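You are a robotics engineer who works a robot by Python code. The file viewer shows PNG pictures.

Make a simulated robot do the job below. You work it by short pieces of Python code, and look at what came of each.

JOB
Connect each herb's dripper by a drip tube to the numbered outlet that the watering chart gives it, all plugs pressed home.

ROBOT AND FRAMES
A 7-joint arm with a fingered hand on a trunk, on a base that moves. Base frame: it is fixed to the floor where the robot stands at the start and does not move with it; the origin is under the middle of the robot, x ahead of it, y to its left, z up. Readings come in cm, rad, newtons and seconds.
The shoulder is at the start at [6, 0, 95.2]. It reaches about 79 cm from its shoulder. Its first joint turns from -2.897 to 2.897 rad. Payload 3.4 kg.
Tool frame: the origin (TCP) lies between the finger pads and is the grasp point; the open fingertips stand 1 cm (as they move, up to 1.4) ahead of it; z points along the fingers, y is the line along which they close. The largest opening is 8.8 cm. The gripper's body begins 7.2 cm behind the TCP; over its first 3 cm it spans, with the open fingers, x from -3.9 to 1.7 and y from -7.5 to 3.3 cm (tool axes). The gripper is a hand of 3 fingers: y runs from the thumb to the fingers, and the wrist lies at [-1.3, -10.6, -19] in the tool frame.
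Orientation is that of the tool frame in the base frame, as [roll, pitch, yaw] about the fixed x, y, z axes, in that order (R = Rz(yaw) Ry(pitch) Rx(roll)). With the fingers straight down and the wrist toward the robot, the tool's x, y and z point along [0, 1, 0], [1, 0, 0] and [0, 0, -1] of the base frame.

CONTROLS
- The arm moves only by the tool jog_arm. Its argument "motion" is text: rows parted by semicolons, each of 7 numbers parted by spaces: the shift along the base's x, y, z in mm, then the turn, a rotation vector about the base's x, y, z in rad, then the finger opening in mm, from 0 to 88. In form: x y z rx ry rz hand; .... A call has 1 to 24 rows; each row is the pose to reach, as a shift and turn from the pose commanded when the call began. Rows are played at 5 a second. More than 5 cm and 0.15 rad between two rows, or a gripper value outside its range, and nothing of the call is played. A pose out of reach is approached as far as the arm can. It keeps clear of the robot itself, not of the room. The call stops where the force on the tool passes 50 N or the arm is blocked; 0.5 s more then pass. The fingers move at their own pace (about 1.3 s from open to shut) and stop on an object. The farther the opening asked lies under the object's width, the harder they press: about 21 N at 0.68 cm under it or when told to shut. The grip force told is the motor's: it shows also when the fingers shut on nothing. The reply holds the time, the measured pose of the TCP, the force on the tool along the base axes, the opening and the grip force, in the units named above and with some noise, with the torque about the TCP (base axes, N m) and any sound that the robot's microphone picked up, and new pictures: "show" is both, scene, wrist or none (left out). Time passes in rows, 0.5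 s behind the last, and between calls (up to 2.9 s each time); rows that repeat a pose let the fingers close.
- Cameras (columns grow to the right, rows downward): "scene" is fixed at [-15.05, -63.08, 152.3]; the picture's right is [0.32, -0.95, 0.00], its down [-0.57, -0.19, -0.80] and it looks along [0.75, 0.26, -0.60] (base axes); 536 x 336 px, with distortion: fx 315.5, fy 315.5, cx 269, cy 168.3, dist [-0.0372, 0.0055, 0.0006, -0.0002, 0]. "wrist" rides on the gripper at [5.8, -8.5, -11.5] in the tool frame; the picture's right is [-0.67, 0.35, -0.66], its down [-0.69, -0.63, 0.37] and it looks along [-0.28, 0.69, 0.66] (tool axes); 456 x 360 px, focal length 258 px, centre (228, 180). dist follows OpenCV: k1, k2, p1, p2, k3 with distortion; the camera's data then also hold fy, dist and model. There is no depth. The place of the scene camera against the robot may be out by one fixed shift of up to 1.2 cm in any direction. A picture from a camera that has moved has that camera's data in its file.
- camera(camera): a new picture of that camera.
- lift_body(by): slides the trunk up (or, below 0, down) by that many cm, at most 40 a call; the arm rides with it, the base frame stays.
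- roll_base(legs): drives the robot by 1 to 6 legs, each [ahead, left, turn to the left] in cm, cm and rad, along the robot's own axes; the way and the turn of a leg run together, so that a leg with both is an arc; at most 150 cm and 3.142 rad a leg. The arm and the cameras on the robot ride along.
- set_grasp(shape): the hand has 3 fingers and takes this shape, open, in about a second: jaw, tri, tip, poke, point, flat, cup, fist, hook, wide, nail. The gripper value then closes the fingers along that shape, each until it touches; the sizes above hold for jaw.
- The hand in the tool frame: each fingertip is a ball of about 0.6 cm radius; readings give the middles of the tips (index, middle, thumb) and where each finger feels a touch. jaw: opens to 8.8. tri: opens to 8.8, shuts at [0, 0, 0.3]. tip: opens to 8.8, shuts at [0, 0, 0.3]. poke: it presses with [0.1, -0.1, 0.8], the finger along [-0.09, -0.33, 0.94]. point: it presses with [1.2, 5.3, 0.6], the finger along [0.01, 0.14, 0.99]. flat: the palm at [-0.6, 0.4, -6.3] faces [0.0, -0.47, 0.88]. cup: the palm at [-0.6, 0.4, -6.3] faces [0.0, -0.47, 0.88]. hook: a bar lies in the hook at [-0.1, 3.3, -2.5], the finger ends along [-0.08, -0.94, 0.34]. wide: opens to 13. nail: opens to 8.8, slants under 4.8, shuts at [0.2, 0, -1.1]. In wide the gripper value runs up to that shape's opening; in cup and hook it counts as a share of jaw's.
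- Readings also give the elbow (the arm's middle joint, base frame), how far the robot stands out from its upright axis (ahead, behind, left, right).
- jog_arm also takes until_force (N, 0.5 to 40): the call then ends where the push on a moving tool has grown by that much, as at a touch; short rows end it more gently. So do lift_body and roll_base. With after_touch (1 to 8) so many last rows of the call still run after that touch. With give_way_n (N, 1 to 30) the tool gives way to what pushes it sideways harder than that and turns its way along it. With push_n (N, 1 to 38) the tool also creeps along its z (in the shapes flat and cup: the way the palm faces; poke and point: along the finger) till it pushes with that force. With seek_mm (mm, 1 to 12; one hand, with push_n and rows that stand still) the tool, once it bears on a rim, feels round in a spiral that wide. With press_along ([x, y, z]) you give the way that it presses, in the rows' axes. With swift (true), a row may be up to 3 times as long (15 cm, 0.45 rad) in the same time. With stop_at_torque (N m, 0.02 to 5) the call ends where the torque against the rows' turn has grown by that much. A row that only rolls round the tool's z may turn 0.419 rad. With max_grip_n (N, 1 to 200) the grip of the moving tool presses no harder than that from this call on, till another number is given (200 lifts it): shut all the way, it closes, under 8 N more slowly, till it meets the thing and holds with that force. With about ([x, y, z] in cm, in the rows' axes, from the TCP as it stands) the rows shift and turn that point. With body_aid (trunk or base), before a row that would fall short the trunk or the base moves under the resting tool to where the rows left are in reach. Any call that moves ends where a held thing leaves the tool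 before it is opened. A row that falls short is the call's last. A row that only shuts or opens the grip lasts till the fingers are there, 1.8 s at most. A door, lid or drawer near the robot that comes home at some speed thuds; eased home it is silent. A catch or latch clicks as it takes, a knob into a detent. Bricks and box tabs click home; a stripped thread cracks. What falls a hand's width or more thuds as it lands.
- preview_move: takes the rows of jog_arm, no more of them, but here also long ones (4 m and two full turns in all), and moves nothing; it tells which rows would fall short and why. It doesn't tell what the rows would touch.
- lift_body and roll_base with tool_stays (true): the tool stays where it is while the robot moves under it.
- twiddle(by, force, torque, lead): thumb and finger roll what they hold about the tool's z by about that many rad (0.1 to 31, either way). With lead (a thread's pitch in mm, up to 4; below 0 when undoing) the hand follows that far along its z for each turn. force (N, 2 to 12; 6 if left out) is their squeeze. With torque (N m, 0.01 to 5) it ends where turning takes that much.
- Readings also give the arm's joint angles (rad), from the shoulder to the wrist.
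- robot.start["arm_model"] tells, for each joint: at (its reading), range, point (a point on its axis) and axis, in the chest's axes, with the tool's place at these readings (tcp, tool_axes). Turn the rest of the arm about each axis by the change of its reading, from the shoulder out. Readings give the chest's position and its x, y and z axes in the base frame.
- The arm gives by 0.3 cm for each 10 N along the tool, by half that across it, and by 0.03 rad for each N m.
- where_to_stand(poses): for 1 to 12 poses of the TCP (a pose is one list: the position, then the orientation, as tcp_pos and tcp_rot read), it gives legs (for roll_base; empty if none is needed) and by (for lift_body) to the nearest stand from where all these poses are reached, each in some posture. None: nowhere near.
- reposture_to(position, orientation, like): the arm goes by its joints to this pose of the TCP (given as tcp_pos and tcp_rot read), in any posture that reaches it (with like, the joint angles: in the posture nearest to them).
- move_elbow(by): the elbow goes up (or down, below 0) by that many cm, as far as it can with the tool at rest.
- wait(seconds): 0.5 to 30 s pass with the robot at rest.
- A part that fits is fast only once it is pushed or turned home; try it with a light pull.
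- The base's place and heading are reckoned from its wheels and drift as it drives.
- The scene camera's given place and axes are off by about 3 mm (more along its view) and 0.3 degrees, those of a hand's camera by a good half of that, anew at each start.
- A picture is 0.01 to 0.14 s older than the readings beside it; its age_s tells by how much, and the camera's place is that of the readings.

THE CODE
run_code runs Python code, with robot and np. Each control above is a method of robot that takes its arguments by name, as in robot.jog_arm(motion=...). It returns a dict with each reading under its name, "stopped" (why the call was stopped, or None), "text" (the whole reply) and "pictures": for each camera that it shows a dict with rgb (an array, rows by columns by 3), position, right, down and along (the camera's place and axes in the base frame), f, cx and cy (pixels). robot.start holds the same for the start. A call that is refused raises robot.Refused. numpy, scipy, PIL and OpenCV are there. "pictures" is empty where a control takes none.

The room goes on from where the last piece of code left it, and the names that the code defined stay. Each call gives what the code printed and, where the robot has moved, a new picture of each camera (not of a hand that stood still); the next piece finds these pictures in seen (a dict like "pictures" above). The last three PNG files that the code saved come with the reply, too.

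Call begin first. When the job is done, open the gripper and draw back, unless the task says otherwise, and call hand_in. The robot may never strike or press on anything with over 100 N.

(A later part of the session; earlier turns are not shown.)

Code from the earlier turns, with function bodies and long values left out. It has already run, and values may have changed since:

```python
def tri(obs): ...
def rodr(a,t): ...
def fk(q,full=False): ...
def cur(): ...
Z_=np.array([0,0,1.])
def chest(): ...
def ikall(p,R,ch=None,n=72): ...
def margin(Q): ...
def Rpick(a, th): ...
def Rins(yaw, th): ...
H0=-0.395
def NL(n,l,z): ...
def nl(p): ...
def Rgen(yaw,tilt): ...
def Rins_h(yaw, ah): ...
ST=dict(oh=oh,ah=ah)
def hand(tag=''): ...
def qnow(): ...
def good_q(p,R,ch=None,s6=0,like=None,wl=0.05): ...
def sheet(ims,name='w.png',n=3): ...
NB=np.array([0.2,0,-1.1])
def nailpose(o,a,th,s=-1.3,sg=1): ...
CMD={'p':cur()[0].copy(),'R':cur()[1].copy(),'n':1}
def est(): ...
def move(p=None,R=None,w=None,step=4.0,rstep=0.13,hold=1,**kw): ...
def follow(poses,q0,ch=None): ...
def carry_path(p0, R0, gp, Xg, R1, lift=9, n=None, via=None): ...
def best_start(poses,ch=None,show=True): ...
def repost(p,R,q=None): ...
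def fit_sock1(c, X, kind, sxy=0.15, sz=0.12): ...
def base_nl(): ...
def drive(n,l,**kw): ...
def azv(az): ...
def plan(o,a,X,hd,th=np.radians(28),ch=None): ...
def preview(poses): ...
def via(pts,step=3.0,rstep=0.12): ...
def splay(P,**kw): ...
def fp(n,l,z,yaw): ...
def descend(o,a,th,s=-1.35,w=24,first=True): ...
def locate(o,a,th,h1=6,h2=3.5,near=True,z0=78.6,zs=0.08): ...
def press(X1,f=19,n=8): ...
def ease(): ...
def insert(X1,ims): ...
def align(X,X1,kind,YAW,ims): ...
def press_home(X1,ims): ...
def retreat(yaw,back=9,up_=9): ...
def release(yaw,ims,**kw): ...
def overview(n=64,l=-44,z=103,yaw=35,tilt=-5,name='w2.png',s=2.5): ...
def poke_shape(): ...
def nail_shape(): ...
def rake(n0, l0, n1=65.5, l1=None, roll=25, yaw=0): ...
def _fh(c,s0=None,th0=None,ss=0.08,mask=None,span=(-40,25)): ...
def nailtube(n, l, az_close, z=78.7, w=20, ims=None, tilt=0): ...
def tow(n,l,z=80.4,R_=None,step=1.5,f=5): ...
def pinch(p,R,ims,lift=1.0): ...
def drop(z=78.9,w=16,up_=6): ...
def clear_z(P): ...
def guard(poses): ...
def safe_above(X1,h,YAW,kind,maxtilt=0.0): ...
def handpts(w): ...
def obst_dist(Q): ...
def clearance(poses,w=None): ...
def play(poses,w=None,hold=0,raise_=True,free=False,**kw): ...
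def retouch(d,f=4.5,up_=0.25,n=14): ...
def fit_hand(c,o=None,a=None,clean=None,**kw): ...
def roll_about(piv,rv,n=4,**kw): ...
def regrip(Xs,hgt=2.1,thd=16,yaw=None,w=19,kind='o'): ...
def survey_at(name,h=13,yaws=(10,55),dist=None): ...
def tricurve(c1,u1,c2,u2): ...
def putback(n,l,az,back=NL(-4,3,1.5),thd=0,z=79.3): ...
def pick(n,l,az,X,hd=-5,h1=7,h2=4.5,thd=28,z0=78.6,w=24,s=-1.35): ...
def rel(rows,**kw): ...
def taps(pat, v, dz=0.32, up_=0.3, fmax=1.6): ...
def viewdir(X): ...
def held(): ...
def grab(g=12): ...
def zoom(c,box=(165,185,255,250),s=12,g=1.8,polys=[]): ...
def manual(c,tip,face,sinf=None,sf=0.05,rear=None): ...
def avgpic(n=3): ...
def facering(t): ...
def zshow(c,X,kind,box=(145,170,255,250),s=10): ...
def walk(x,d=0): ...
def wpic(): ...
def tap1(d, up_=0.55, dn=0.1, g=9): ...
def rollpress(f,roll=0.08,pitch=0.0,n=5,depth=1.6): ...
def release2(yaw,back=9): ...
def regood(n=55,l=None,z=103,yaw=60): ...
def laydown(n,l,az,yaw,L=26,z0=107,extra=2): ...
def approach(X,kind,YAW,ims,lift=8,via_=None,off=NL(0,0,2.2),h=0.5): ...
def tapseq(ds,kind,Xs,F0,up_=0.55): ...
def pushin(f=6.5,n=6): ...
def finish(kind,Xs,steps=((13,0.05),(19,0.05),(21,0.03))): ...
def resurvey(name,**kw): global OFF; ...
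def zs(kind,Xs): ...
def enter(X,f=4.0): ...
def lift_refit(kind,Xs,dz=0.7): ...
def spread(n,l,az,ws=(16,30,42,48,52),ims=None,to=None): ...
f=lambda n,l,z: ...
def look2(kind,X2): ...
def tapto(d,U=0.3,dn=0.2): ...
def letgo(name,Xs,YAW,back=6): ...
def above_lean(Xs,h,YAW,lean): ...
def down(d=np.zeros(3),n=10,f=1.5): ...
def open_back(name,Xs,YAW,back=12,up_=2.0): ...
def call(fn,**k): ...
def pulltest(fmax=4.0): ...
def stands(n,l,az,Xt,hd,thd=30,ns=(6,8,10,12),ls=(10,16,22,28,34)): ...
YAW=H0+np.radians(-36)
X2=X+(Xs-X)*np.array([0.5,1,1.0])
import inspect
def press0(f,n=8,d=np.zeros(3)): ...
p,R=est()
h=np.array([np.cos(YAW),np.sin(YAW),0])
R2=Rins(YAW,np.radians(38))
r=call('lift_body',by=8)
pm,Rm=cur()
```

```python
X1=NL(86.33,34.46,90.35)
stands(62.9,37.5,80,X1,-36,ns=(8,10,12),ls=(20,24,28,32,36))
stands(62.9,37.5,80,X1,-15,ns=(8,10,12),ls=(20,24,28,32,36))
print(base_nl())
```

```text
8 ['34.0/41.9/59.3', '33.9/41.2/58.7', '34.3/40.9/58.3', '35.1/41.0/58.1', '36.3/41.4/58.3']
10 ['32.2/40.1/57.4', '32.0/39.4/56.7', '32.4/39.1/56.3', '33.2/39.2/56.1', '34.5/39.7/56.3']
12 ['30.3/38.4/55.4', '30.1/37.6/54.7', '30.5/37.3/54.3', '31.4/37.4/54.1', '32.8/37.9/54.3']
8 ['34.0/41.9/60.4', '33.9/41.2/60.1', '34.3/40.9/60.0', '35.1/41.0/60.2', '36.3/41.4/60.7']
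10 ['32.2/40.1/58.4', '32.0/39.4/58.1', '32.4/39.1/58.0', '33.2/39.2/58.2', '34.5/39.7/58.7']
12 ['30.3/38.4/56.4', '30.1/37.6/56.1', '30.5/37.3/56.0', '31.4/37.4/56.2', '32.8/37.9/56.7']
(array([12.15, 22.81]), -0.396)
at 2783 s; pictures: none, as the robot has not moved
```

```python
cp,cR=chest();b=base_nl()[0];q0=np.array([0.66,1.5,1.3,1.2,-2.7,0.55,0.1])
for hd in (-36,-25):
  Y_=H0+np.radians(hd);hh=np.array([np.cos(Y_),np.sin(Y_),0])
  for bl_ in (23,27,31,35):
    for dz in (0,-8):
        out=[]
        for th_,ro in ((50,0),(28,0),(25,0.16)):
            R=rodr(hh,ro)@Rins(Y_,np.radians(th_));p=X1+1.4*Z_-R@NB
            Q,EL,d=ikall(p,R,(cp+NL(0,bl_-b[1],dz),cR),n=72)
            if len(Q)==0: out.append('x');continue
            m=(Q[:,1]>0)&(Q[:,5]>0)&(np.abs(Q[:,2]-1.2)<0.7);q5=(Q[m,4]+2*np.pi)%(2*np.pi)-2*np.pi;j=np.argmax(q5)
            out.append('d%.1f q5 %.2f q6 %.2f'%(d,q5[j],Q[m][j,5]))
        print(hd,bl_,dz,out)
```

```text
-36 23 0 ['d54.7 q5 -0.99 q6 0.26', 'd52.2 q5 -2.61 q6 0.45', 'd51.5 q5 -2.96 q6 0.59']
-36 23 -8 ['d54.6 q5 -0.79 q6 0.39', 'd51.3 q5 -2.31 q6 0.40', 'd50.2 q5 -2.77 q6 0.53']
-36 27 0 ['d54.2 q5 -0.76 q6 0.21', 'd51.4 q5 -2.71 q6 0.50', 'd50.8 q5 -3.08 q6 0.57']
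-36 27 -8 ['d54.1 q5 -0.61 q6 0.35', 'd50.6 q5 -2.41 q6 0.43', 'd49.5 q5 -2.85 q6 0.57']
-36 31 0 ['d54.0 q5 -0.61 q6 0.20', 'd51.0 q5 -2.75 q6 0.52', 'd50.4 q5 -3.10 q6 0.53']
-36 31 -8 ['d53.9 q5 -0.53 q6 0.35', 'd50.1 q5 -2.45 q6 0.47', 'd49.1 q5 -2.86 q6 0.59']
-36 35 0 ['d54.1 q5 -0.20 q6 0.21', 'd50.9 q5 -2.73 q6 0.51', 'd50.3 q5 -3.01 q6 0.47']
-36 35 -8 ['d54.0 q5 -0.27 q6 0.35', 'd50.0 q5 -2.43 q6 0.45', 'd49.0 q5 -2.79 q6 0.58']
-25 23 0 ['d55.1 q5 -0.27 q6 0.27', 'd51.8 q5 -2.67 q6 0.46', 'd51.2 q5 -2.95 q6 0.42']
-25 23 -8 ['d55.0 q5 -0.16 q6 0.40', 'd50.9 q5 -2.37 q6 0.41', 'd50.0 q5 -2.74 q6 0.54']
-25 27 0 ['d54.8 q5 -0.19 q6 0.29', 'd51.3 q5 -2.60 q6 0.47', 'd50.8 q5 -2.80 q6 0.39']
-25 27 -8 ['d54.7 q5 -0.12 q6 0.41', 'd50.4 q5 -2.33 q6 0.40', 'd49.5 q5 -2.64 q6 0.50']
-25 31 0 ['d54.8 q5 -0.12 q6 0.32', 'd51.1 q5 -2.48 q6 0.43', 'd50.7 q5 -2.64 q6 0.34']
-25 31 -8 ['d54.7 q5 -0.08 q6 0.44', 'd50.3 q5 -2.23 q6 0.39', 'd49.4 q5 -2.50 q6 0.47']
-25 35 0 ['d55.0 q5 -0.08 q6 0.38', 'd51.3 q5 -2.31 q6 0.37', 'd50.9 q5 -2.38 q6 0.31']
-25 35 -8 ['d55.0 q5 -0.06 q6 0.49', 'd50.4 q5 -2.07 q6 0.31', 'd49.7 q5 -2.33 q6 0.45']
at 2783 s; pictures: none, as the robot has not moved
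```

```python
drive(12.0,31.5);pm,Rm=cur();CMD.update(p=pm.copy(),R=Rm.copy(),n=1)
print(qnow())
```

```text
base (array([11.73, 31.65]), -0.391) None
[ 0.68  1.36  1.91  1.57 -2.11  1.16 -0.27]
at 2785 s; pictures: scene, wrist
```

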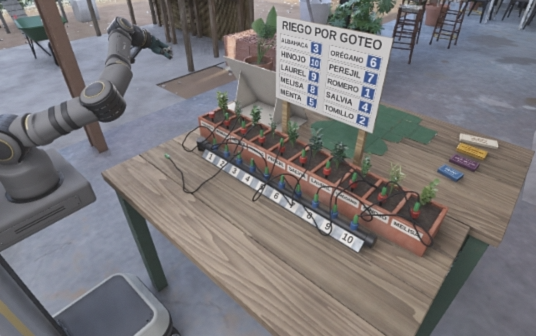

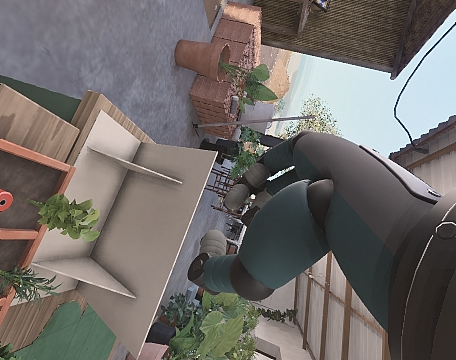

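```python
splay(via([(NL(62,38,112),Rgen(10,-10))]),w=24,hold=1);print(qnow())
if qnow()[5]>0: regood(58,38,110,20)
```

```text
[ 0.86  1.39  2.08  1.86 -1.83  1.68  0.73]
q [ 1.3  -0.35  1.18  2.05 -2.28 -0.76  2.24] 0.5107825090924814
[ 1.33 -0.37  1.19  2.05 -2.26 -0.78  2.22]
at 2791 s; pictures: scene, wrist
```

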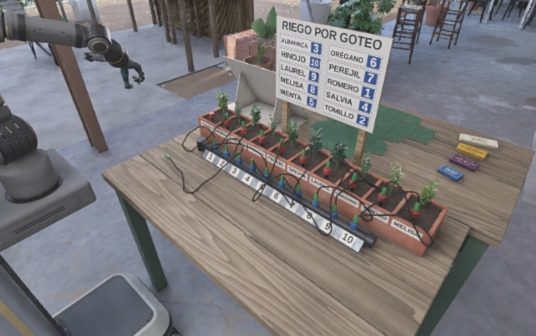

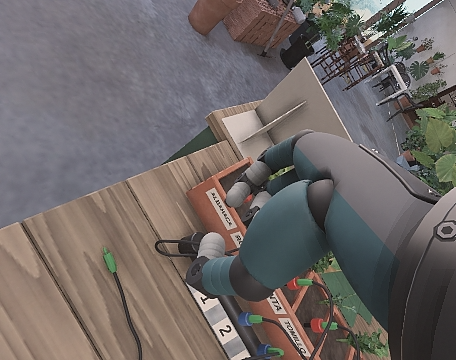

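```python
S,ims=resurvey('d1',h=13,yaws=(-5,28)); X=S['d1'][0];print({k:(nl(v_[0]),round(v_[1],2),v_[2]) for k,v_ in S.items()});sheet(ims);print(qnow())
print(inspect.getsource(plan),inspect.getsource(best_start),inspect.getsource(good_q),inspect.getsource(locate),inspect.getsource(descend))
```

```text
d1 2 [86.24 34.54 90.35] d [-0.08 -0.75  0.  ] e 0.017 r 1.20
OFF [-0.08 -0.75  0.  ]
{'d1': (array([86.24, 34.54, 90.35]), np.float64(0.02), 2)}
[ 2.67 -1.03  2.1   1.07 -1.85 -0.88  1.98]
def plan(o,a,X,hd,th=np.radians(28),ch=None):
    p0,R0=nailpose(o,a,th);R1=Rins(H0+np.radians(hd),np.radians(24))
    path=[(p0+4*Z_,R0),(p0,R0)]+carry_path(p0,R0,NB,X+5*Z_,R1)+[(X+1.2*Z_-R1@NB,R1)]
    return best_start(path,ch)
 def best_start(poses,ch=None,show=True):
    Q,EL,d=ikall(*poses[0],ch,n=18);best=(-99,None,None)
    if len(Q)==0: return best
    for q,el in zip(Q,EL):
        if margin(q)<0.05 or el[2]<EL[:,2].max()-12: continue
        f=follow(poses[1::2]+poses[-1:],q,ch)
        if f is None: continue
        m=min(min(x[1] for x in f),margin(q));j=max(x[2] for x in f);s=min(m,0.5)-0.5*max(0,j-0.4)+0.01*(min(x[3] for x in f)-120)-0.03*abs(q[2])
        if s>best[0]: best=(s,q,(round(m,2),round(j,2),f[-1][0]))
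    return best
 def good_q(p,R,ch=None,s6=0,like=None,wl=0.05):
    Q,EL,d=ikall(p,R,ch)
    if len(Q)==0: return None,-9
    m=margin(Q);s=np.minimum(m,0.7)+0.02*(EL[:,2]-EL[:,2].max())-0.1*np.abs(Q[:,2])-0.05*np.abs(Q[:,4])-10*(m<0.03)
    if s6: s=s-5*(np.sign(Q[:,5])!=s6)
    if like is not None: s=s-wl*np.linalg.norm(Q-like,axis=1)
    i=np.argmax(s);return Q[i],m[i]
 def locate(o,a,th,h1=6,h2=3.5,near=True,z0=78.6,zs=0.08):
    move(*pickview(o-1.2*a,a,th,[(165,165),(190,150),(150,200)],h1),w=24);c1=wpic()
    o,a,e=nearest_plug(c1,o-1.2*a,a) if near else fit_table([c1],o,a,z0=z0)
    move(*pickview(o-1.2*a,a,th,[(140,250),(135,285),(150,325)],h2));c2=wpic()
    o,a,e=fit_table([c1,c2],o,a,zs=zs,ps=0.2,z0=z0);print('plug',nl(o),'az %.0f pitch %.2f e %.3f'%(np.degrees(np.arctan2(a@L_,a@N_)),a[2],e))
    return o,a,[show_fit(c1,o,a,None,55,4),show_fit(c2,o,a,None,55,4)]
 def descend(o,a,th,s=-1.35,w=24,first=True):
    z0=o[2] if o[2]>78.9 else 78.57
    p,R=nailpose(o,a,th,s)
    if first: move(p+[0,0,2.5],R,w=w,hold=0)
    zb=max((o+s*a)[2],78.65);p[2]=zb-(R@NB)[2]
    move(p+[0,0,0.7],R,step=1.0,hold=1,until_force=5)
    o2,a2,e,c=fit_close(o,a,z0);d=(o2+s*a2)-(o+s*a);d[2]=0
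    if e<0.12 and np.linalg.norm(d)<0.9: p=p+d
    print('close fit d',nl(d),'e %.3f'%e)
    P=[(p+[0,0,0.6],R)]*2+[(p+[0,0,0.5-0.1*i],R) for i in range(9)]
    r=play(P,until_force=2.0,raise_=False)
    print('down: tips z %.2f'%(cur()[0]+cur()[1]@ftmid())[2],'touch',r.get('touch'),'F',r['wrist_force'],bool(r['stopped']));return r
at 2796 s; pictures: scene, wrist, w.png
```

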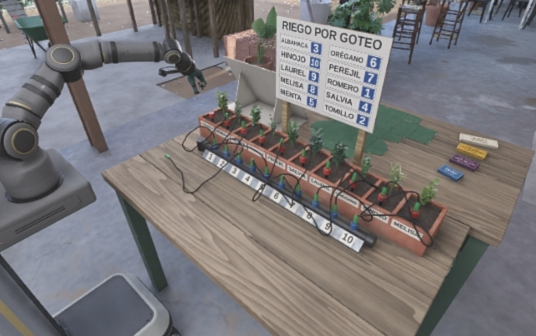

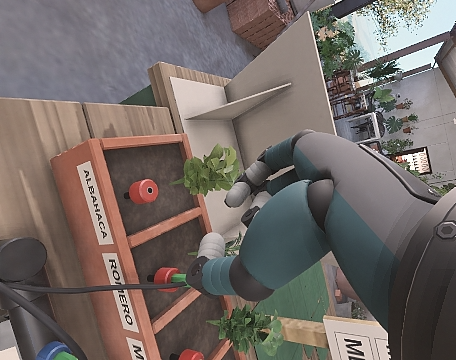

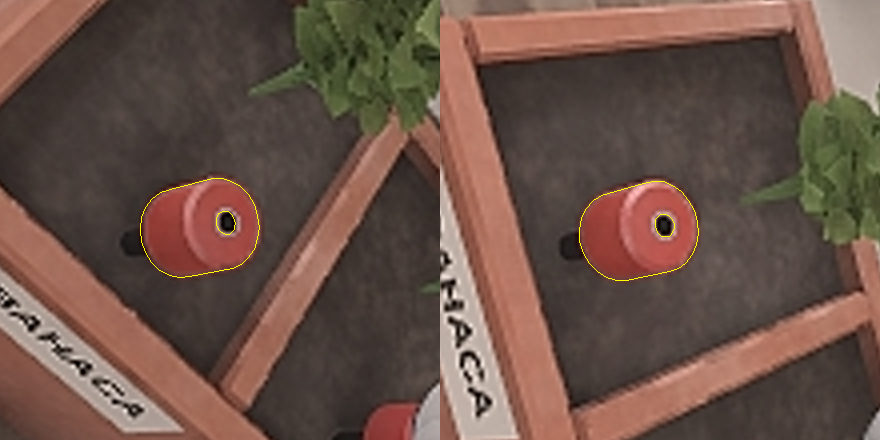

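```python
th=np.radians(29);a=azv(80);o=NL(62.9,37.5,78.6)+1.2*a
pl=plan(o,a,X,-32,th);print(pl)
p0,R0=nailpose(o,a,th);pu=p0+24*Z_
Q,EL,d=ikall(pu,R0,n=36);ok=margin(Q)>0.15
for q,e in zip(Q[ok],EL[ok]):
    if e[2]>108: print(q.round(2),nl(e).round(0),margin(q).round(2))
```

```text
(np.float64(0.45836537195020444), array([ 0.49,  0.88,  0.43,  2.05, -0.42, -0.42,  0.47]), (np.float64(0.51), np.float64(0.21), array([-0.42,  1.23, -0.62,  1.23, -0.27, -0.52, -0.5 ])))
[-1.11  1.64 -1.81  2.14  2.29  1.64 -0.56] [ 32.  54. 110.] 0.37
[-1.14  1.48 -1.75  2.14  2.19  1.53 -0.64] [ 32.  54. 114.] 0.42
[-1.17  1.32 -1.69  2.14  2.09  1.41 -0.72] [ 31.  54. 118.] 0.42
[-1.18  1.16 -1.63  2.14  2.    1.28 -0.79] [ 30.  52. 122.] 0.42
[-1.19  1.   -1.57  2.14  1.92  1.15 -0.84] [ 29.  51. 125.] 0.42
[-1.18  0.83 -1.5   2.14  1.84  1.02 -0.89] [ 28.  48. 128.] 0.42
[-1.15  0.67 -1.42  2.14  1.76  0.88 -0.93] [ 28.  46. 131.] 0.42
[-1.09  0.51 -1.31  2.14  1.68  0.74 -0.96] [ 27.  42. 133.] 0.42
[-0.96  0.36 -1.12  2.14  1.58  0.6  -0.97] [ 26.  39. 135.] 0.42
[-0.62  0.23 -0.73  2.14  1.47  0.46 -0.96] [ 26.  35. 136.] 0.42
[ 0.17  0.17  0.11  2.14  1.31  0.32 -0.9 ] [ 26.  31. 136.] 0.42
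[ 0.86  0.25  0.85  2.14  0.98  0.19 -0.67] [ 25.  27. 136.] 0.42
[1.14 0.39 1.17 2.14 0.08 0.12 0.14] [ 25.  23. 135.] 0.42
[ 1.25  0.55  1.33  2.14 -0.91  0.18  1.04] [ 25.  19. 133.] 0.42
[ 1.3   0.71  1.44  2.14 -1.28  0.31  1.3 ] [ 26.  16. 131.] 0.42
[ 1.32  0.87  1.52  2.14 -1.45  0.44  1.38] [ 26.  13. 128.] 0.42
[ 1.33  1.03  1.58  2.14 -1.57  0.58  1.4 ] [ 27.  11. 124.] 0.42
[ 1.32  1.2   1.64  2.14 -1.67  0.73  1.39] [ 27.   9. 121.] 0.42
[ 1.3   1.36  1.7   2.14 -1.75  0.86  1.36] [ 28.   8. 117.] 0.42
[ 1.28  1.52  1.76  2.14 -1.83  1.    1.32] [ 29.   8. 113.] 0.42
[ 1.24  1.68  1.82  2.14 -1.91  1.14  1.28] [ 29.   8. 109.] 0.38
[-1.11  1.64 -1.81  2.14 -0.85 -1.64  2.58] [ 32.  54. 110.] 0.37
[-1.14  1.48 -1.75  2.14 -0.95 -1.53  2.5 ] [ 32.  54. 114.] 0.42
[-1.17  1.32 -1.69  2.14 -1.05 -1.41  2.42] [ 31.  54. 118.] 0.42
[-1.18  1.16 -1.63  2.14 -1.14 -1.28  2.35] [ 30.  52. 122.] 0.42
[-1.19  1.   -1.57  2.14 -1.22 -1.15  2.3 ] [ 29.  51. 125.] 0.42
[-1.18  0.83 -1.5   2.14 -1.3  -1.02  2.25] [ 28.  48. 128.] 0.42
[-1.15  0.67 -1.42  2.14 -1.38 -0.88  2.21] [ 28.  46. 131.] 0.42
[-1.09  0.51 -1.31  2.14 -1.46 -0.74  2.18] [ 27.  42. 133.] 0.42
[-0.96  0.36 -1.12  2.14 -1.56 -0.6   2.17] [ 26.  39. 135.] 0.42
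[-0.62  0.23 -0.73  2.14 -1.67 -0.46  2.18] [ 26.  35. 136.] 0.42
[ 0.17  0.17  0.11  2.14 -1.84 -0.32  2.25] [ 26.  31. 136.] 0.42
[ 0.86  0.25  0.85  2.14 -2.16 -0.19  2.47] [ 25.  27. 136.] 0.42
[ 1.25  0.55  1.33  2.14  2.23 -0.18 -2.11] [ 25.  19. 133.] 0.42
[ 1.3   0.71  1.44  2.14  1.86 -0.31 -1.84] [ 26.  16. 131.] 0.42
[ 1.32  0.87  1.52  2.14  1.69 -0.44 -1.76] [ 26.  13. 128.] 0.42
[ 1.33  1.03  1.58  2.14  1.57 -0.58 -1.74] [ 27.  11. 124.] 0.42
[ 1.32  1.2   1.64  2.14  1.48 -0.73 -1.75] [ 27.   9. 121.] 0.42
[ 1.3   1.36  1.7   2.14  1.39 -0.86 -1.78] [ 28.   8. 117.] 0.42
[ 1.28  1.52  1.76  2.14  1.31 -1.   -1.82] [ 29.   8. 113.] 0.42
[ 1.24  1.68  1.82  2.14  1.23 -1.14 -1.87] [ 29.   8. 109.] 0.38
[ 1.96 -1.16  1.51  2.14  2.    1.28 -0.79] [ 30.  52. 122.] 0.31
[ 1.95 -1.    1.57  2.14  1.92  1.15 -0.84] [ 29.  51. 125.] 0.42
[ 1.96 -0.83  1.64  2.14  1.84  1.02 -0.89] [ 28.  48. 128.] 0.42
[ 1.99 -0.67  1.72  2.14  1.76  0.88 -0.93] [ 28.  46. 131.] 0.42
[ 2.05 -0.51  1.84  2.14  1.68  0.74 -0.96] [ 27.  42. 133.] 0.42
[ 2.18 -0.36  2.02  2.14  1.58  0.6  -0.97] [ 26.  39. 135.] 0.42
[ 2.52 -0.23  2.41  2.14  1.47  0.46 -0.96] [ 26.  35. 136.] 0.16
[-2.28 -0.25 -2.29  2.14  0.98  0.19 -0.67] [ 25.  27. 136.] 0.27
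[-2.   -0.39 -1.97  2.14  0.08  0.12  0.14] [ 25.  23. 135.] 0.42
[-1.89 -0.55 -1.81  2.14 -0.91  0.18  1.04] [ 25.  19. 133.] 0.42
[-1.84 -0.71 -1.7   2.14 -1.28  0.31  1.3 ] [ 26.  16. 131.] 0.42
[-1.82 -0.87 -1.63  2.14 -1.45  0.44  1.38] [ 26.  13. 128.] 0.42
[-1.82 -1.03 -1.56  2.14 -1.57  0.58  1.4 ] [ 27.  11. 124.] 0.42
[-1.82 -1.2  -1.5   2.14 -1.67  0.73  1.39] [ 27.   9. 121.] 0.27
[ 1.96 -1.16  1.51  2.14 -1.14 -1.28  2.35] [ 30.  52. 122.] 0.31
[ 1.95 -1.    1.57  2.14 -1.22 -1.15  2.3 ] [ 29.  51. 125.] 0.42
[ 1.96 -0.83  1.64  2.14 -1.3  -1.02  2.25] [ 28.  48. 128.] 0.42
[ 1.99 -0.67  1.72  2.14 -1.38 -0.88  2.21] [ 28.  46. 131.] 0.42
[ 2.05 -0.51  1.84  2.14 -1.46 -0.74  2.18] [ 27.  42. 133.] 0.42
[ 2.18 -0.36  2.02  2.14 -1.56 -0.6   2.17] [ 26.  39. 135.] 0.42
[ 2.52 -0.23  2.41  2.14 -1.67 -0.46  2.18] [ 26.  35. 136.] 0.16
[-2.28 -0.25 -2.29  2.14 -2.16 -0.19  2.47] [ 25.  27. 136.] 0.27
[-1.89 -0.55 -1.81  2.14  2.23 -0.18 -2.11] [ 25.  19. 133.] 0.42
[-1.84 -0.71 -1.7   2.14  1.86 -0.31 -1.84] [ 26.  16. 131.] 0.42
[-1.82 -0.87 -1.63  2.14  1.69 -0.44 -1.76] [ 26.  13. 128.] 0.42
[-1.82 -1.03 -1.56  2.14  1.57 -0.58 -1.74] [ 27.  11. 124.] 0.42
[-1.82 -1.2  -1.5   2.14  1.48 -0.73 -1.75] [ 27.   9. 121.] 0.27
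at 2796 s; pictures: none, as the robot has not moved
```

```python
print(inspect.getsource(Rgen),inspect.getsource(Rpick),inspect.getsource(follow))
for pos in (NL(56,38,108),NL(60,38,104)):
  for yaw in (20,45,70,85):
    for tilt in (0,15):
        R=Rgen(yaw,tilt);Q,EL,d=ikall(pos,R,n=36)
        if len(Q)==0: continue
        ok=(margin(Q)>0.2)&(Q[:,1]>0)&(Q[:,5]<0)&(np.abs(Q[:,2])<1.2)
        if ok.any():
            j=np.argmin(np.linalg.norm(Q[ok]-pl[1],axis=1));print(nl(pos),yaw,tilt,Q[ok][j].round(2))
```

```text
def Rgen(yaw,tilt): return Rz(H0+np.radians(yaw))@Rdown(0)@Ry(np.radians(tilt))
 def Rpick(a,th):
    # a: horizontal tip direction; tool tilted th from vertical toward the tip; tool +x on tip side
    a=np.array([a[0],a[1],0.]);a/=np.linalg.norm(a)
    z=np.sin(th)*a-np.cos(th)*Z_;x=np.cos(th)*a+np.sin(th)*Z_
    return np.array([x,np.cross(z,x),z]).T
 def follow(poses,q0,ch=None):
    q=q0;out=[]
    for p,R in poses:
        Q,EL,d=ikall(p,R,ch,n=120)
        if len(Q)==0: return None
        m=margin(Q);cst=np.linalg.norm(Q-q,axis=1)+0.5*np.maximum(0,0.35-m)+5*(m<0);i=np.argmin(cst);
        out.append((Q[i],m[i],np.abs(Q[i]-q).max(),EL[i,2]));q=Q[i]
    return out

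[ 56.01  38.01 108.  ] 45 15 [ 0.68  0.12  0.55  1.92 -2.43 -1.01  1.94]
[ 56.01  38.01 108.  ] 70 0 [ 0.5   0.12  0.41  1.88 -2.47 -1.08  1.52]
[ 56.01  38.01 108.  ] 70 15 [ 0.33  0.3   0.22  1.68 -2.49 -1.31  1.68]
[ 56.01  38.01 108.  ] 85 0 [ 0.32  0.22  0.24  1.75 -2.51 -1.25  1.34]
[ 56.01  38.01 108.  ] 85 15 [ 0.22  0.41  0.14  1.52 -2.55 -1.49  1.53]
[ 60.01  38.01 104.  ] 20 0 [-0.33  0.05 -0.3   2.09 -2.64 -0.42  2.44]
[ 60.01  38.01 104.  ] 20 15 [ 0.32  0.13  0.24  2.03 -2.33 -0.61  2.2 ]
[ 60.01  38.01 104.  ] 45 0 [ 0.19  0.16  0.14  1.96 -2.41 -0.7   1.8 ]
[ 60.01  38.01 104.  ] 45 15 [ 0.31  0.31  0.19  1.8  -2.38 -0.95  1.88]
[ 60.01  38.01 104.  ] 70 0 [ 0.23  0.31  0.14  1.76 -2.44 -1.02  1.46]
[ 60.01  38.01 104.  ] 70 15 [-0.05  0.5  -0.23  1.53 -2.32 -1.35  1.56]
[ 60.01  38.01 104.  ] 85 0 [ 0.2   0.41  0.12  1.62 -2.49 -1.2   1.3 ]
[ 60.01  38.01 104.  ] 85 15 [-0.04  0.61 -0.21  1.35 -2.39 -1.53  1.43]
at 2796 s; pictures: none, as the robot has not moved
```

```python
R=Rgen(15,15)
splay(via([(NL(68,40,109),R)]),hold=1);print(qnow())
pos=NL(68,40,106);Q,EL,d=ikall(pos,R,n=36);ok=(margin(Q)>0.2)&(Q[:,1]>0)&(Q[:,5]<0)&(np.abs(Q[:,2])<1.2);print(Q[ok].round(2))
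```

```text
[ 2.27 -0.61  1.94  1.61 -1.89 -1.03  2.29]
[[-0.8   0.57 -1.06  1.67 -1.89 -0.92  2.23]
 [-0.64  0.46 -0.81  1.67 -2.06 -0.81  2.29]
 [-0.36  0.38 -0.45  1.67 -2.26 -0.71  2.38]
 [ 0.02  0.35  0.01  1.67 -2.49 -0.63  2.52]]
at 2797 s; pictures: scene, wrist
```

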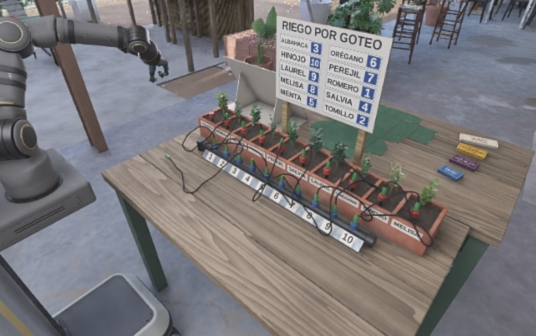

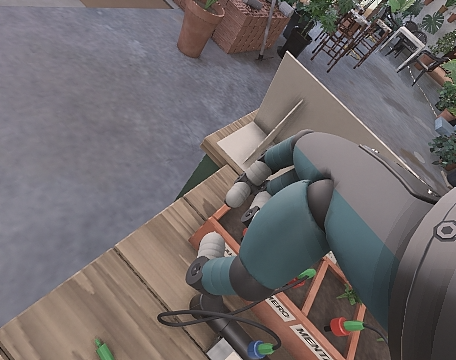

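```python
qt=np.array([-0.64,0.46,-0.81,1.67,-2.06,-0.81,2.29]);cp,cR=chest();q0=qnow()
pts=np.array([nl(cp+cR@fk(q0+(qt-q0)*t)[0]) for t in np.linspace(0,1,9)]);print(pts.round(0))
if pts[:,2].min()>103:
    repost(NL(68,40,108),R,qt);pm,Rm=cur();CMD.update(p=pm.copy(),R=Rm.copy(),n=1);print(qnow())
```

```text
[[ 68.  40. 109.]
 [ 67.  42. 120.]
 [ 65.  42. 128.]
 [ 64.  40. 132.]
 [ 64.  38. 131.]
 [ 66.  37. 126.]
 [ 68.  38. 118.]
 [ 68.  39. 111.]
 [ 68.  40. 106.]]
[-0.66  0.44 -0.84  1.62 -2.11 -0.86  2.36]
at 2802 s; pictures: scene, wrist
```

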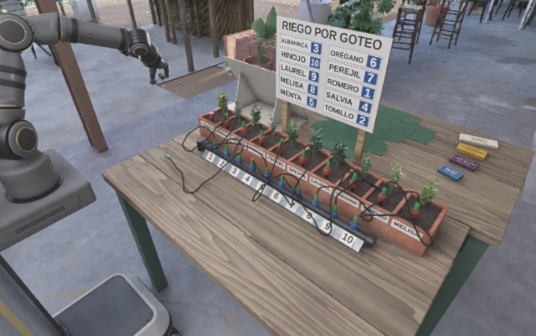

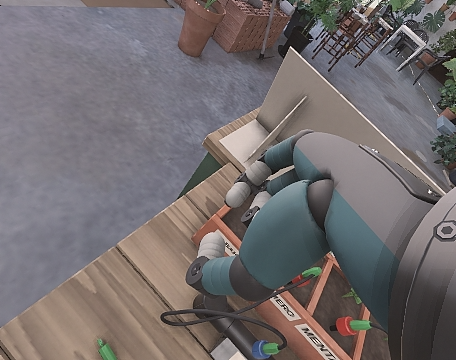

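```python
c=overview(64,24,106,yaw=35);print(qnow())
```

```text
[63.1  37.58 78.65] az 81 286 len 4.1
[-0.38  0.37 -0.86  1.75 -2.13 -0.96  1.57]
at 2804 s; pictures: scene, wrist, w2.png
```

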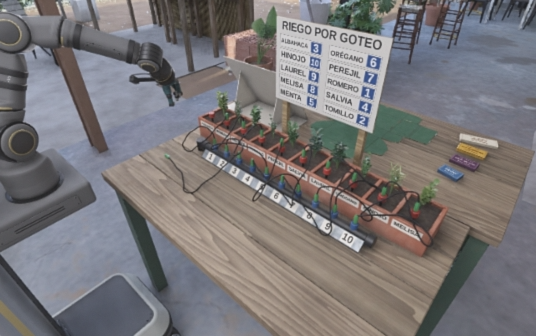

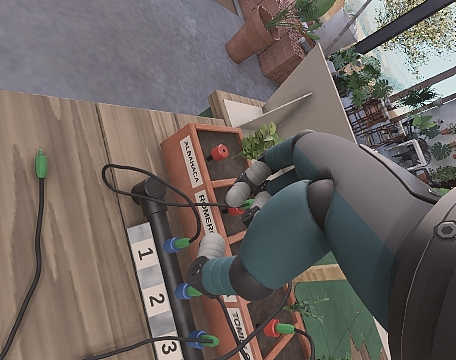

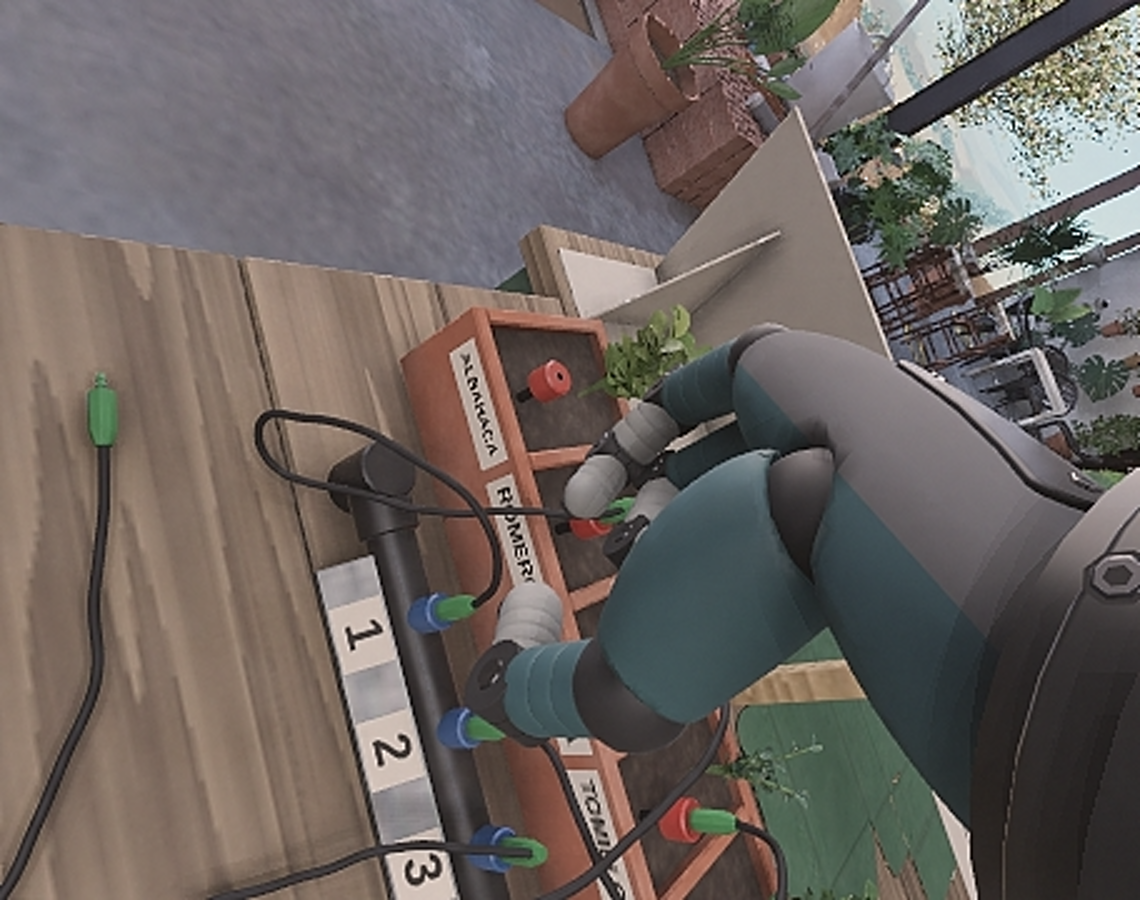

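```python
c1=c; c2=overview(62,36,104,yaw=10,s=2.5)
```

```text
[62.95 37.58 78.65] az 81 332 len 4.2
at 2806 s; pictures: scene, wrist, w2.png
```

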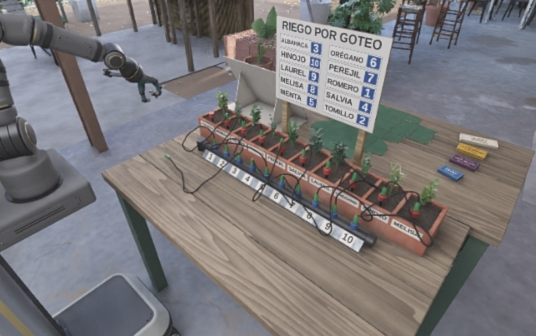

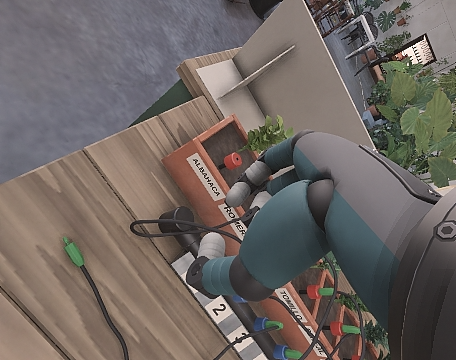

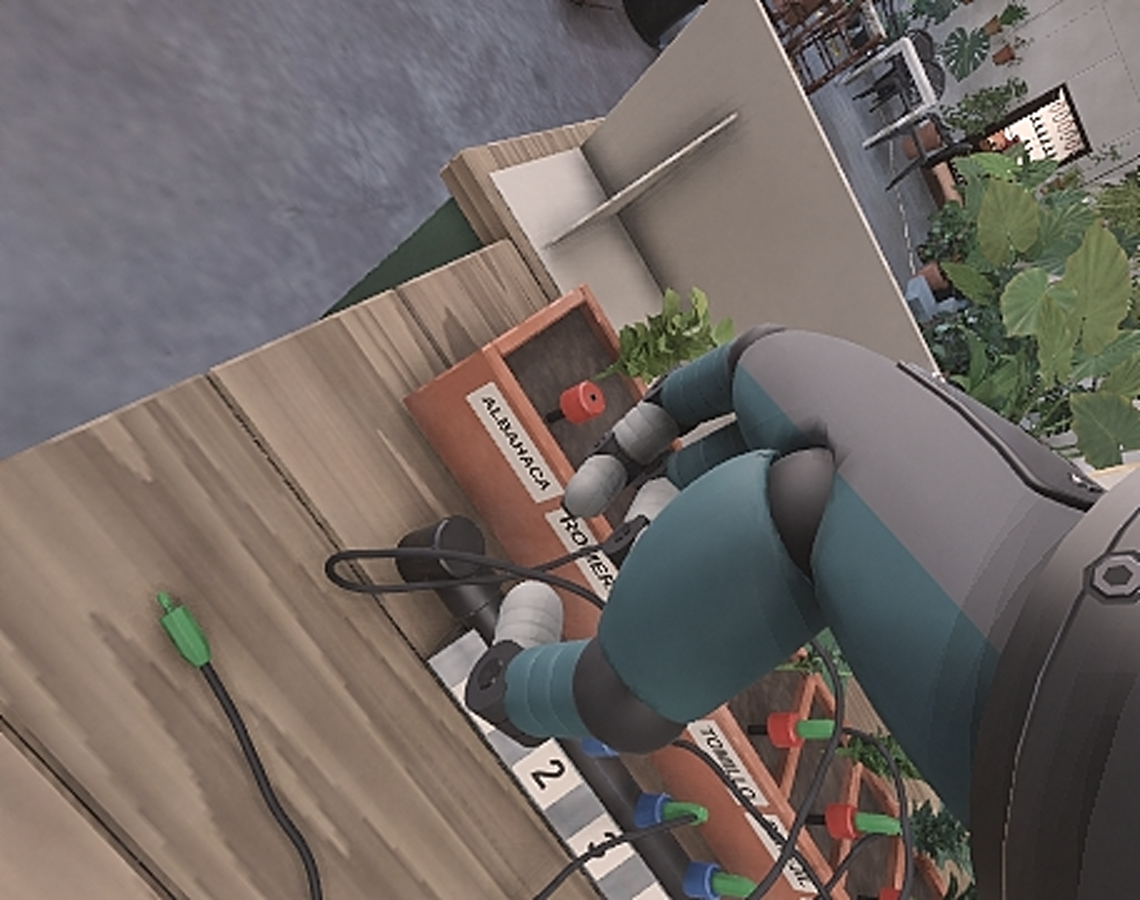

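```python
HP,e=tri([(c1,np.array([260,428])/2.5),(c2,np.array([329,570])/2.5)]);print(nl(HP),e)
th=np.radians(29);a=azv(81);o=NL(63.0,37.58,78.6)+1.2*a;p0,R0=nailpose(o,a,th,-1.5)
for dz in (0,5,10,15):
    H=handpts(p0+dz*Z_,R0,24) if len(inspect.signature(handpts).parameters)>2 else None
    print(dz,H if H is None else type(H))
```

```text
[69.98 35.47 80.55] [1.4, 1.4]
0 None
5 None
10 None
15 None
at 2806 s; pictures: none, as the robot has not moved
```

```python
YAW=H0+np.radians(-32)
ims=pick(63.0,37.58,81,X,hd=-32,w=20,s=-1.5,thd=29); sheet(ims);print(qnow())
```

```text
plan 0.458042228242123 [ 0.49  0.88  0.42  2.04 -0.46 -0.41  0.5 ] (np.float64(0.53), np.float64(0.21), array([-0.42,  1.23, -0.62,  1.22, -0.27, -0.52, -0.5 ]))
now [-1.18  0.24 -1.18  2.02 -2.61 -0.41  2.6 ]
plug [63.36 38.77 78.54] az 83 pitch 0.05 e 0.029
close fit d [-0.21 -0.04  0.  ] e 0.019
down: tips z 78.76 touch [[-0.24, 1.15, -0.44], None, [-0.21, -1.9, -0.54]] F [0.6, -0.4, 1.6] True
every row is in reach
[-0.36  1.05 -0.46  1.94 -0.71 -0.83  1.35]
at 2816 s; pictures: scene, wrist, w.png
```

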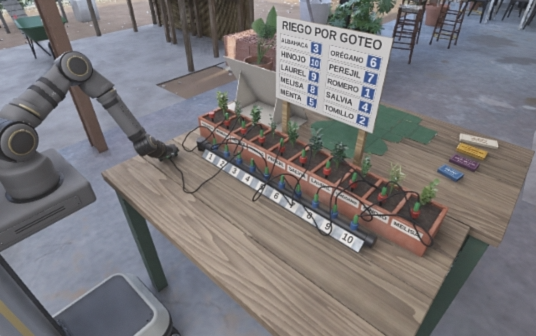

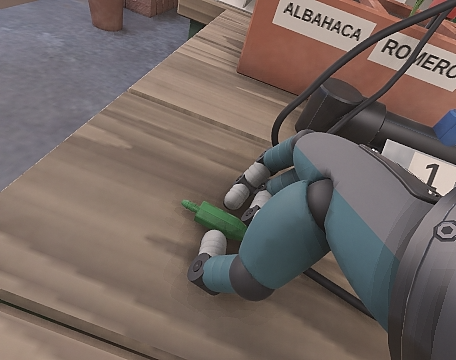

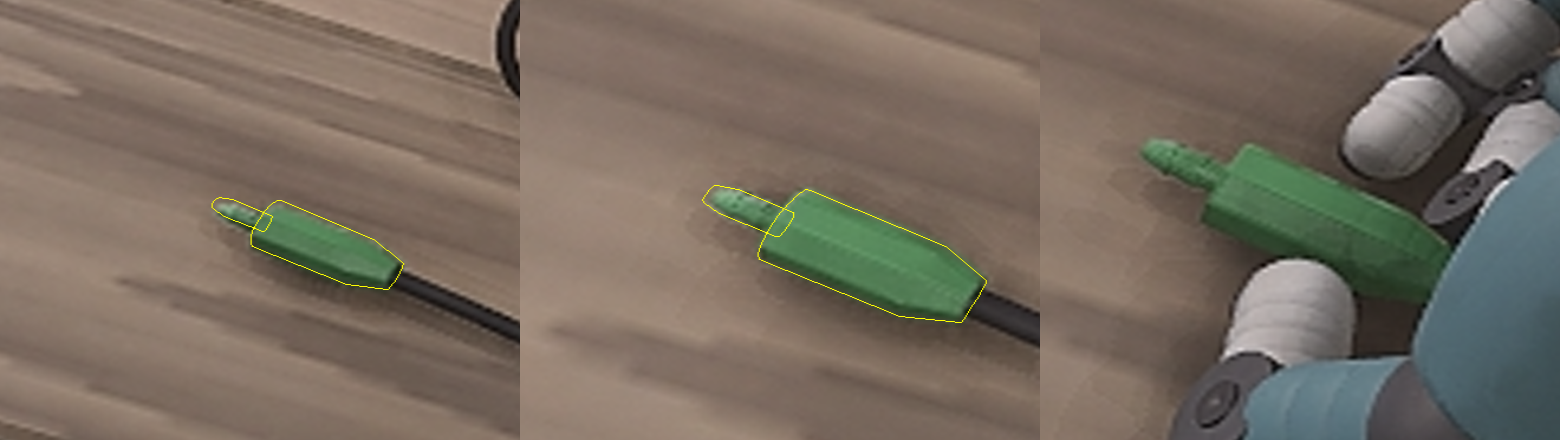

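```python
ims=[grab(9)];sheet(ims);hand()
```

```text
shut w 0.73 g 2.6 [[0.23, 0.52, -1.0], None, [0.05, -0.76, -0.97]]
lift th 31.7 ay 0.04 e 0.129 off 0.03 s -1.41 w 0.67 g 4.3 tip px [180.87 202.12]
 z 78.65 w 0.67 g 4.3 tips [[0.34, 0.8, -1.02], [-0.71, -0.2, -4.62], [0.21, -1.3, -1.24]] touch [[0.34, 0.41, -1.09], None, [0.24, -0.87, -1.22]] mF None
at 2819 s; pictures: scene, wrist, w.png
```

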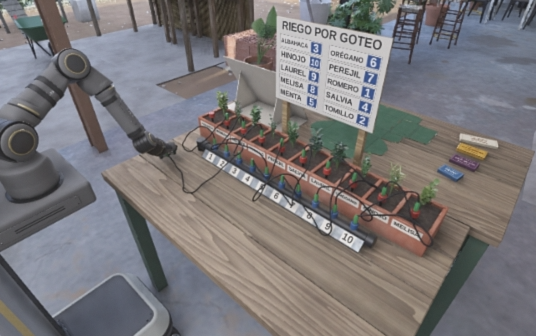

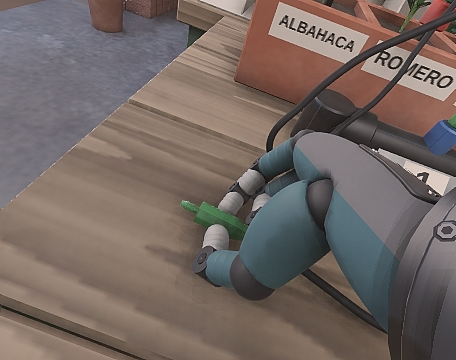

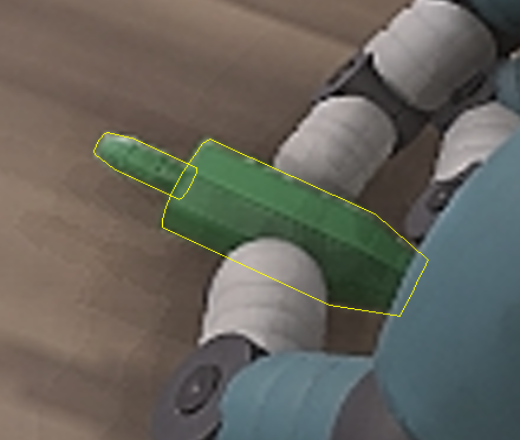

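```python
R1=Rins_h(YAW,ST['ah']);gp=ST['oh']+1.2*ST['ah'];P=carry_path(*est(),gp,X+NL(-0.3,0,2.2),R1,lift=16.5,via=NL(-3,3,0))
print(len(P),preview(P));r=splay(P,hold=3);hand();print(qnow())
c=avgpic(3);sheet([zoom(c,(130,150,260,250),8,1.5)])
```

```text
17 every row is in reach
 z 95.02 w 0.68 g 4.0 tips [[0.34, 0.8, -1.02], [-0.7, -0.28, -4.68], [0.27, -1.25, -1.04]] touch [[0.42, 0.41, -0.99], None, [0.16, -0.8, -1.2]] mF [-0.01, -0.14, -0.17]
[-0.55  1.21 -0.9   1.22 -0.8  -0.49  0.24]
at 2825 s; pictures: scene, wrist, w.png
```

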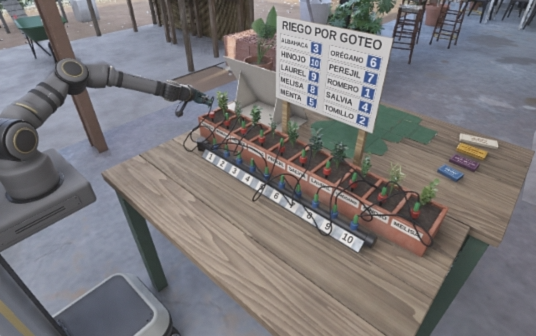

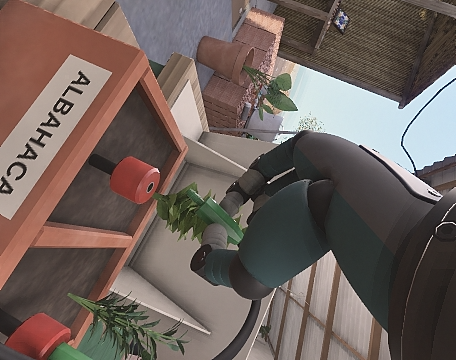

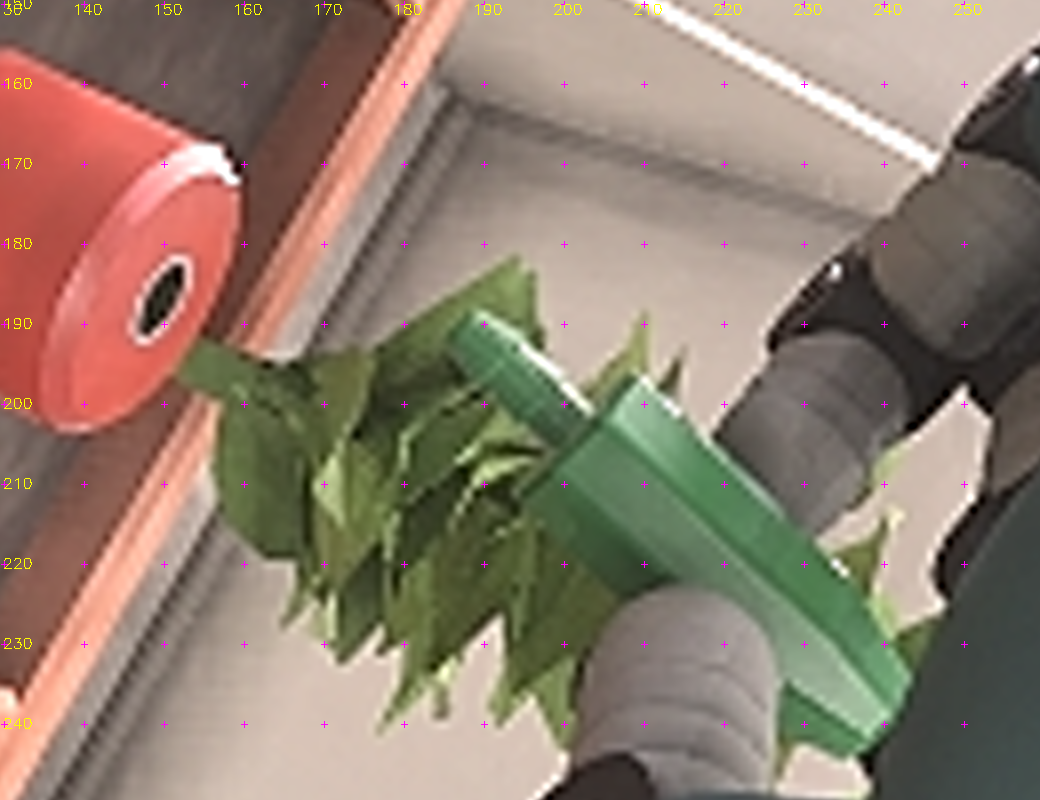

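```python
Xs,es=fit_sock1(c,X,'d'); X2=X+(Xs-X)*[0.5,1,1];print(nl(Xs-X),es)
ims=[]
for sf in (None,0.0):
    manual(c,(187.3,190.5),(202.3,204.2),sf,sf=0.03)
    ims.append(zshow(c,X2,'d',box=(130,160,255,250),s=6))
sheet(ims,n=2)
```

```text
[0.09 0.02 0.11] 0.016063147918462296
th -4.6 ay -0.07 s 1.51 res [-0.4 -0.6  0.4  0.6 -0.  -0.1 -0.1 -0.7] tip-X [-1.94  0.62  2.83] tilt [-0.56  0.22]
th 13.9 ay 0.14 s 1.39 res [-0.9 -0.3  0.7  0.4  0.  -0.5  0.2  2.   0.3] tip-X [-0.96  0.7   2.55] tilt [-0.2   0.25]
at 2825 s; pictures: w.png
```

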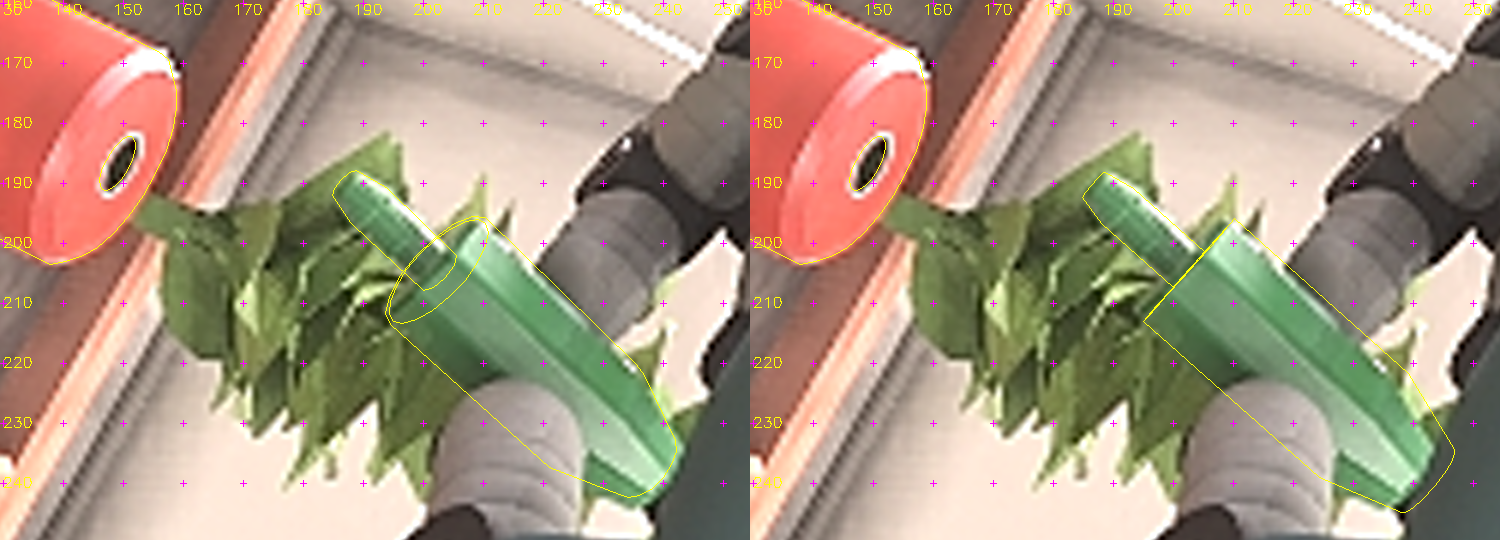

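```python
gp=ST['oh']+1.2*ST['ah'];p,R=est();R=rodr(R[:,1],-0.06)@R
r=move(X2+0.9*Z_-R@gp,R,step=1.0,rstep=0.06,hold=3);print(r.get('mean force'))
c=avgpic(3);sheet([zshow(c,X2,'d',box=(150,160,255,250),s=6),zoom(c,(150,160,255,250),6,1.5)],n=2)
```

```text
[0.21, -0.47, -0.25]
at 2830 s; pictures: scene, wrist, w.png
```

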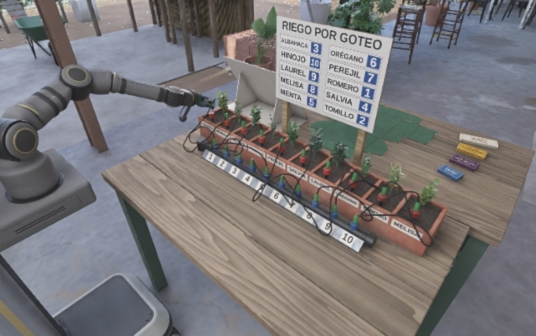

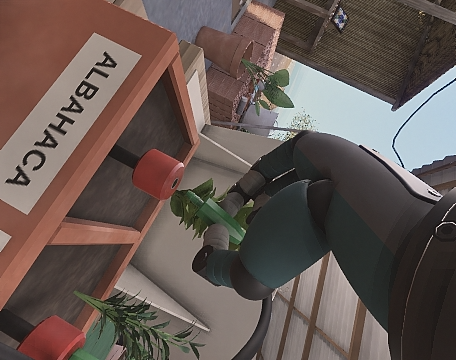

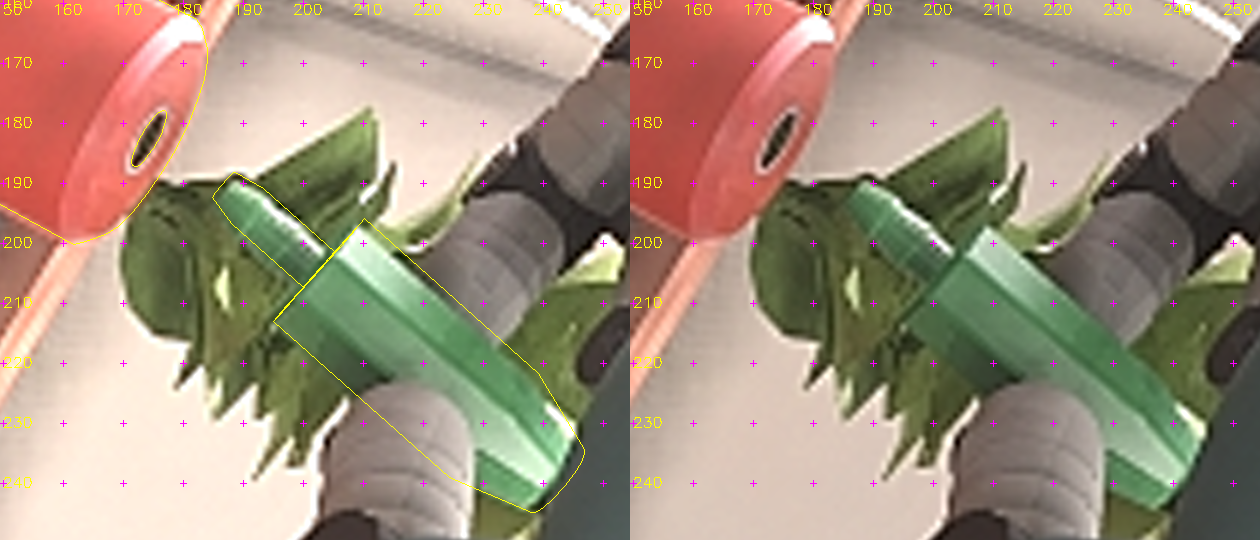

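```python
v=viewdir(X2);u=np.cross(Z_,v); down(0.08*u,n=13,f=1.2); c=look2('d',X2)
```

```text
dz -0.73 F(v,u,z) -0.1 -0.2 0.9
 z 92.80 w 0.8 g 4.0 tips [[0.31, 0.78, -1.1], [-0.69, -0.27, -4.55], [0.13, -1.28, -1.17]] touch [[0.31, 0.39, -1.09], None, [0.19, -0.75, -1.16]] mF [-0.12, -0.12, 0.87]
at 2835 s; pictures: scene, wrist, w.png
```

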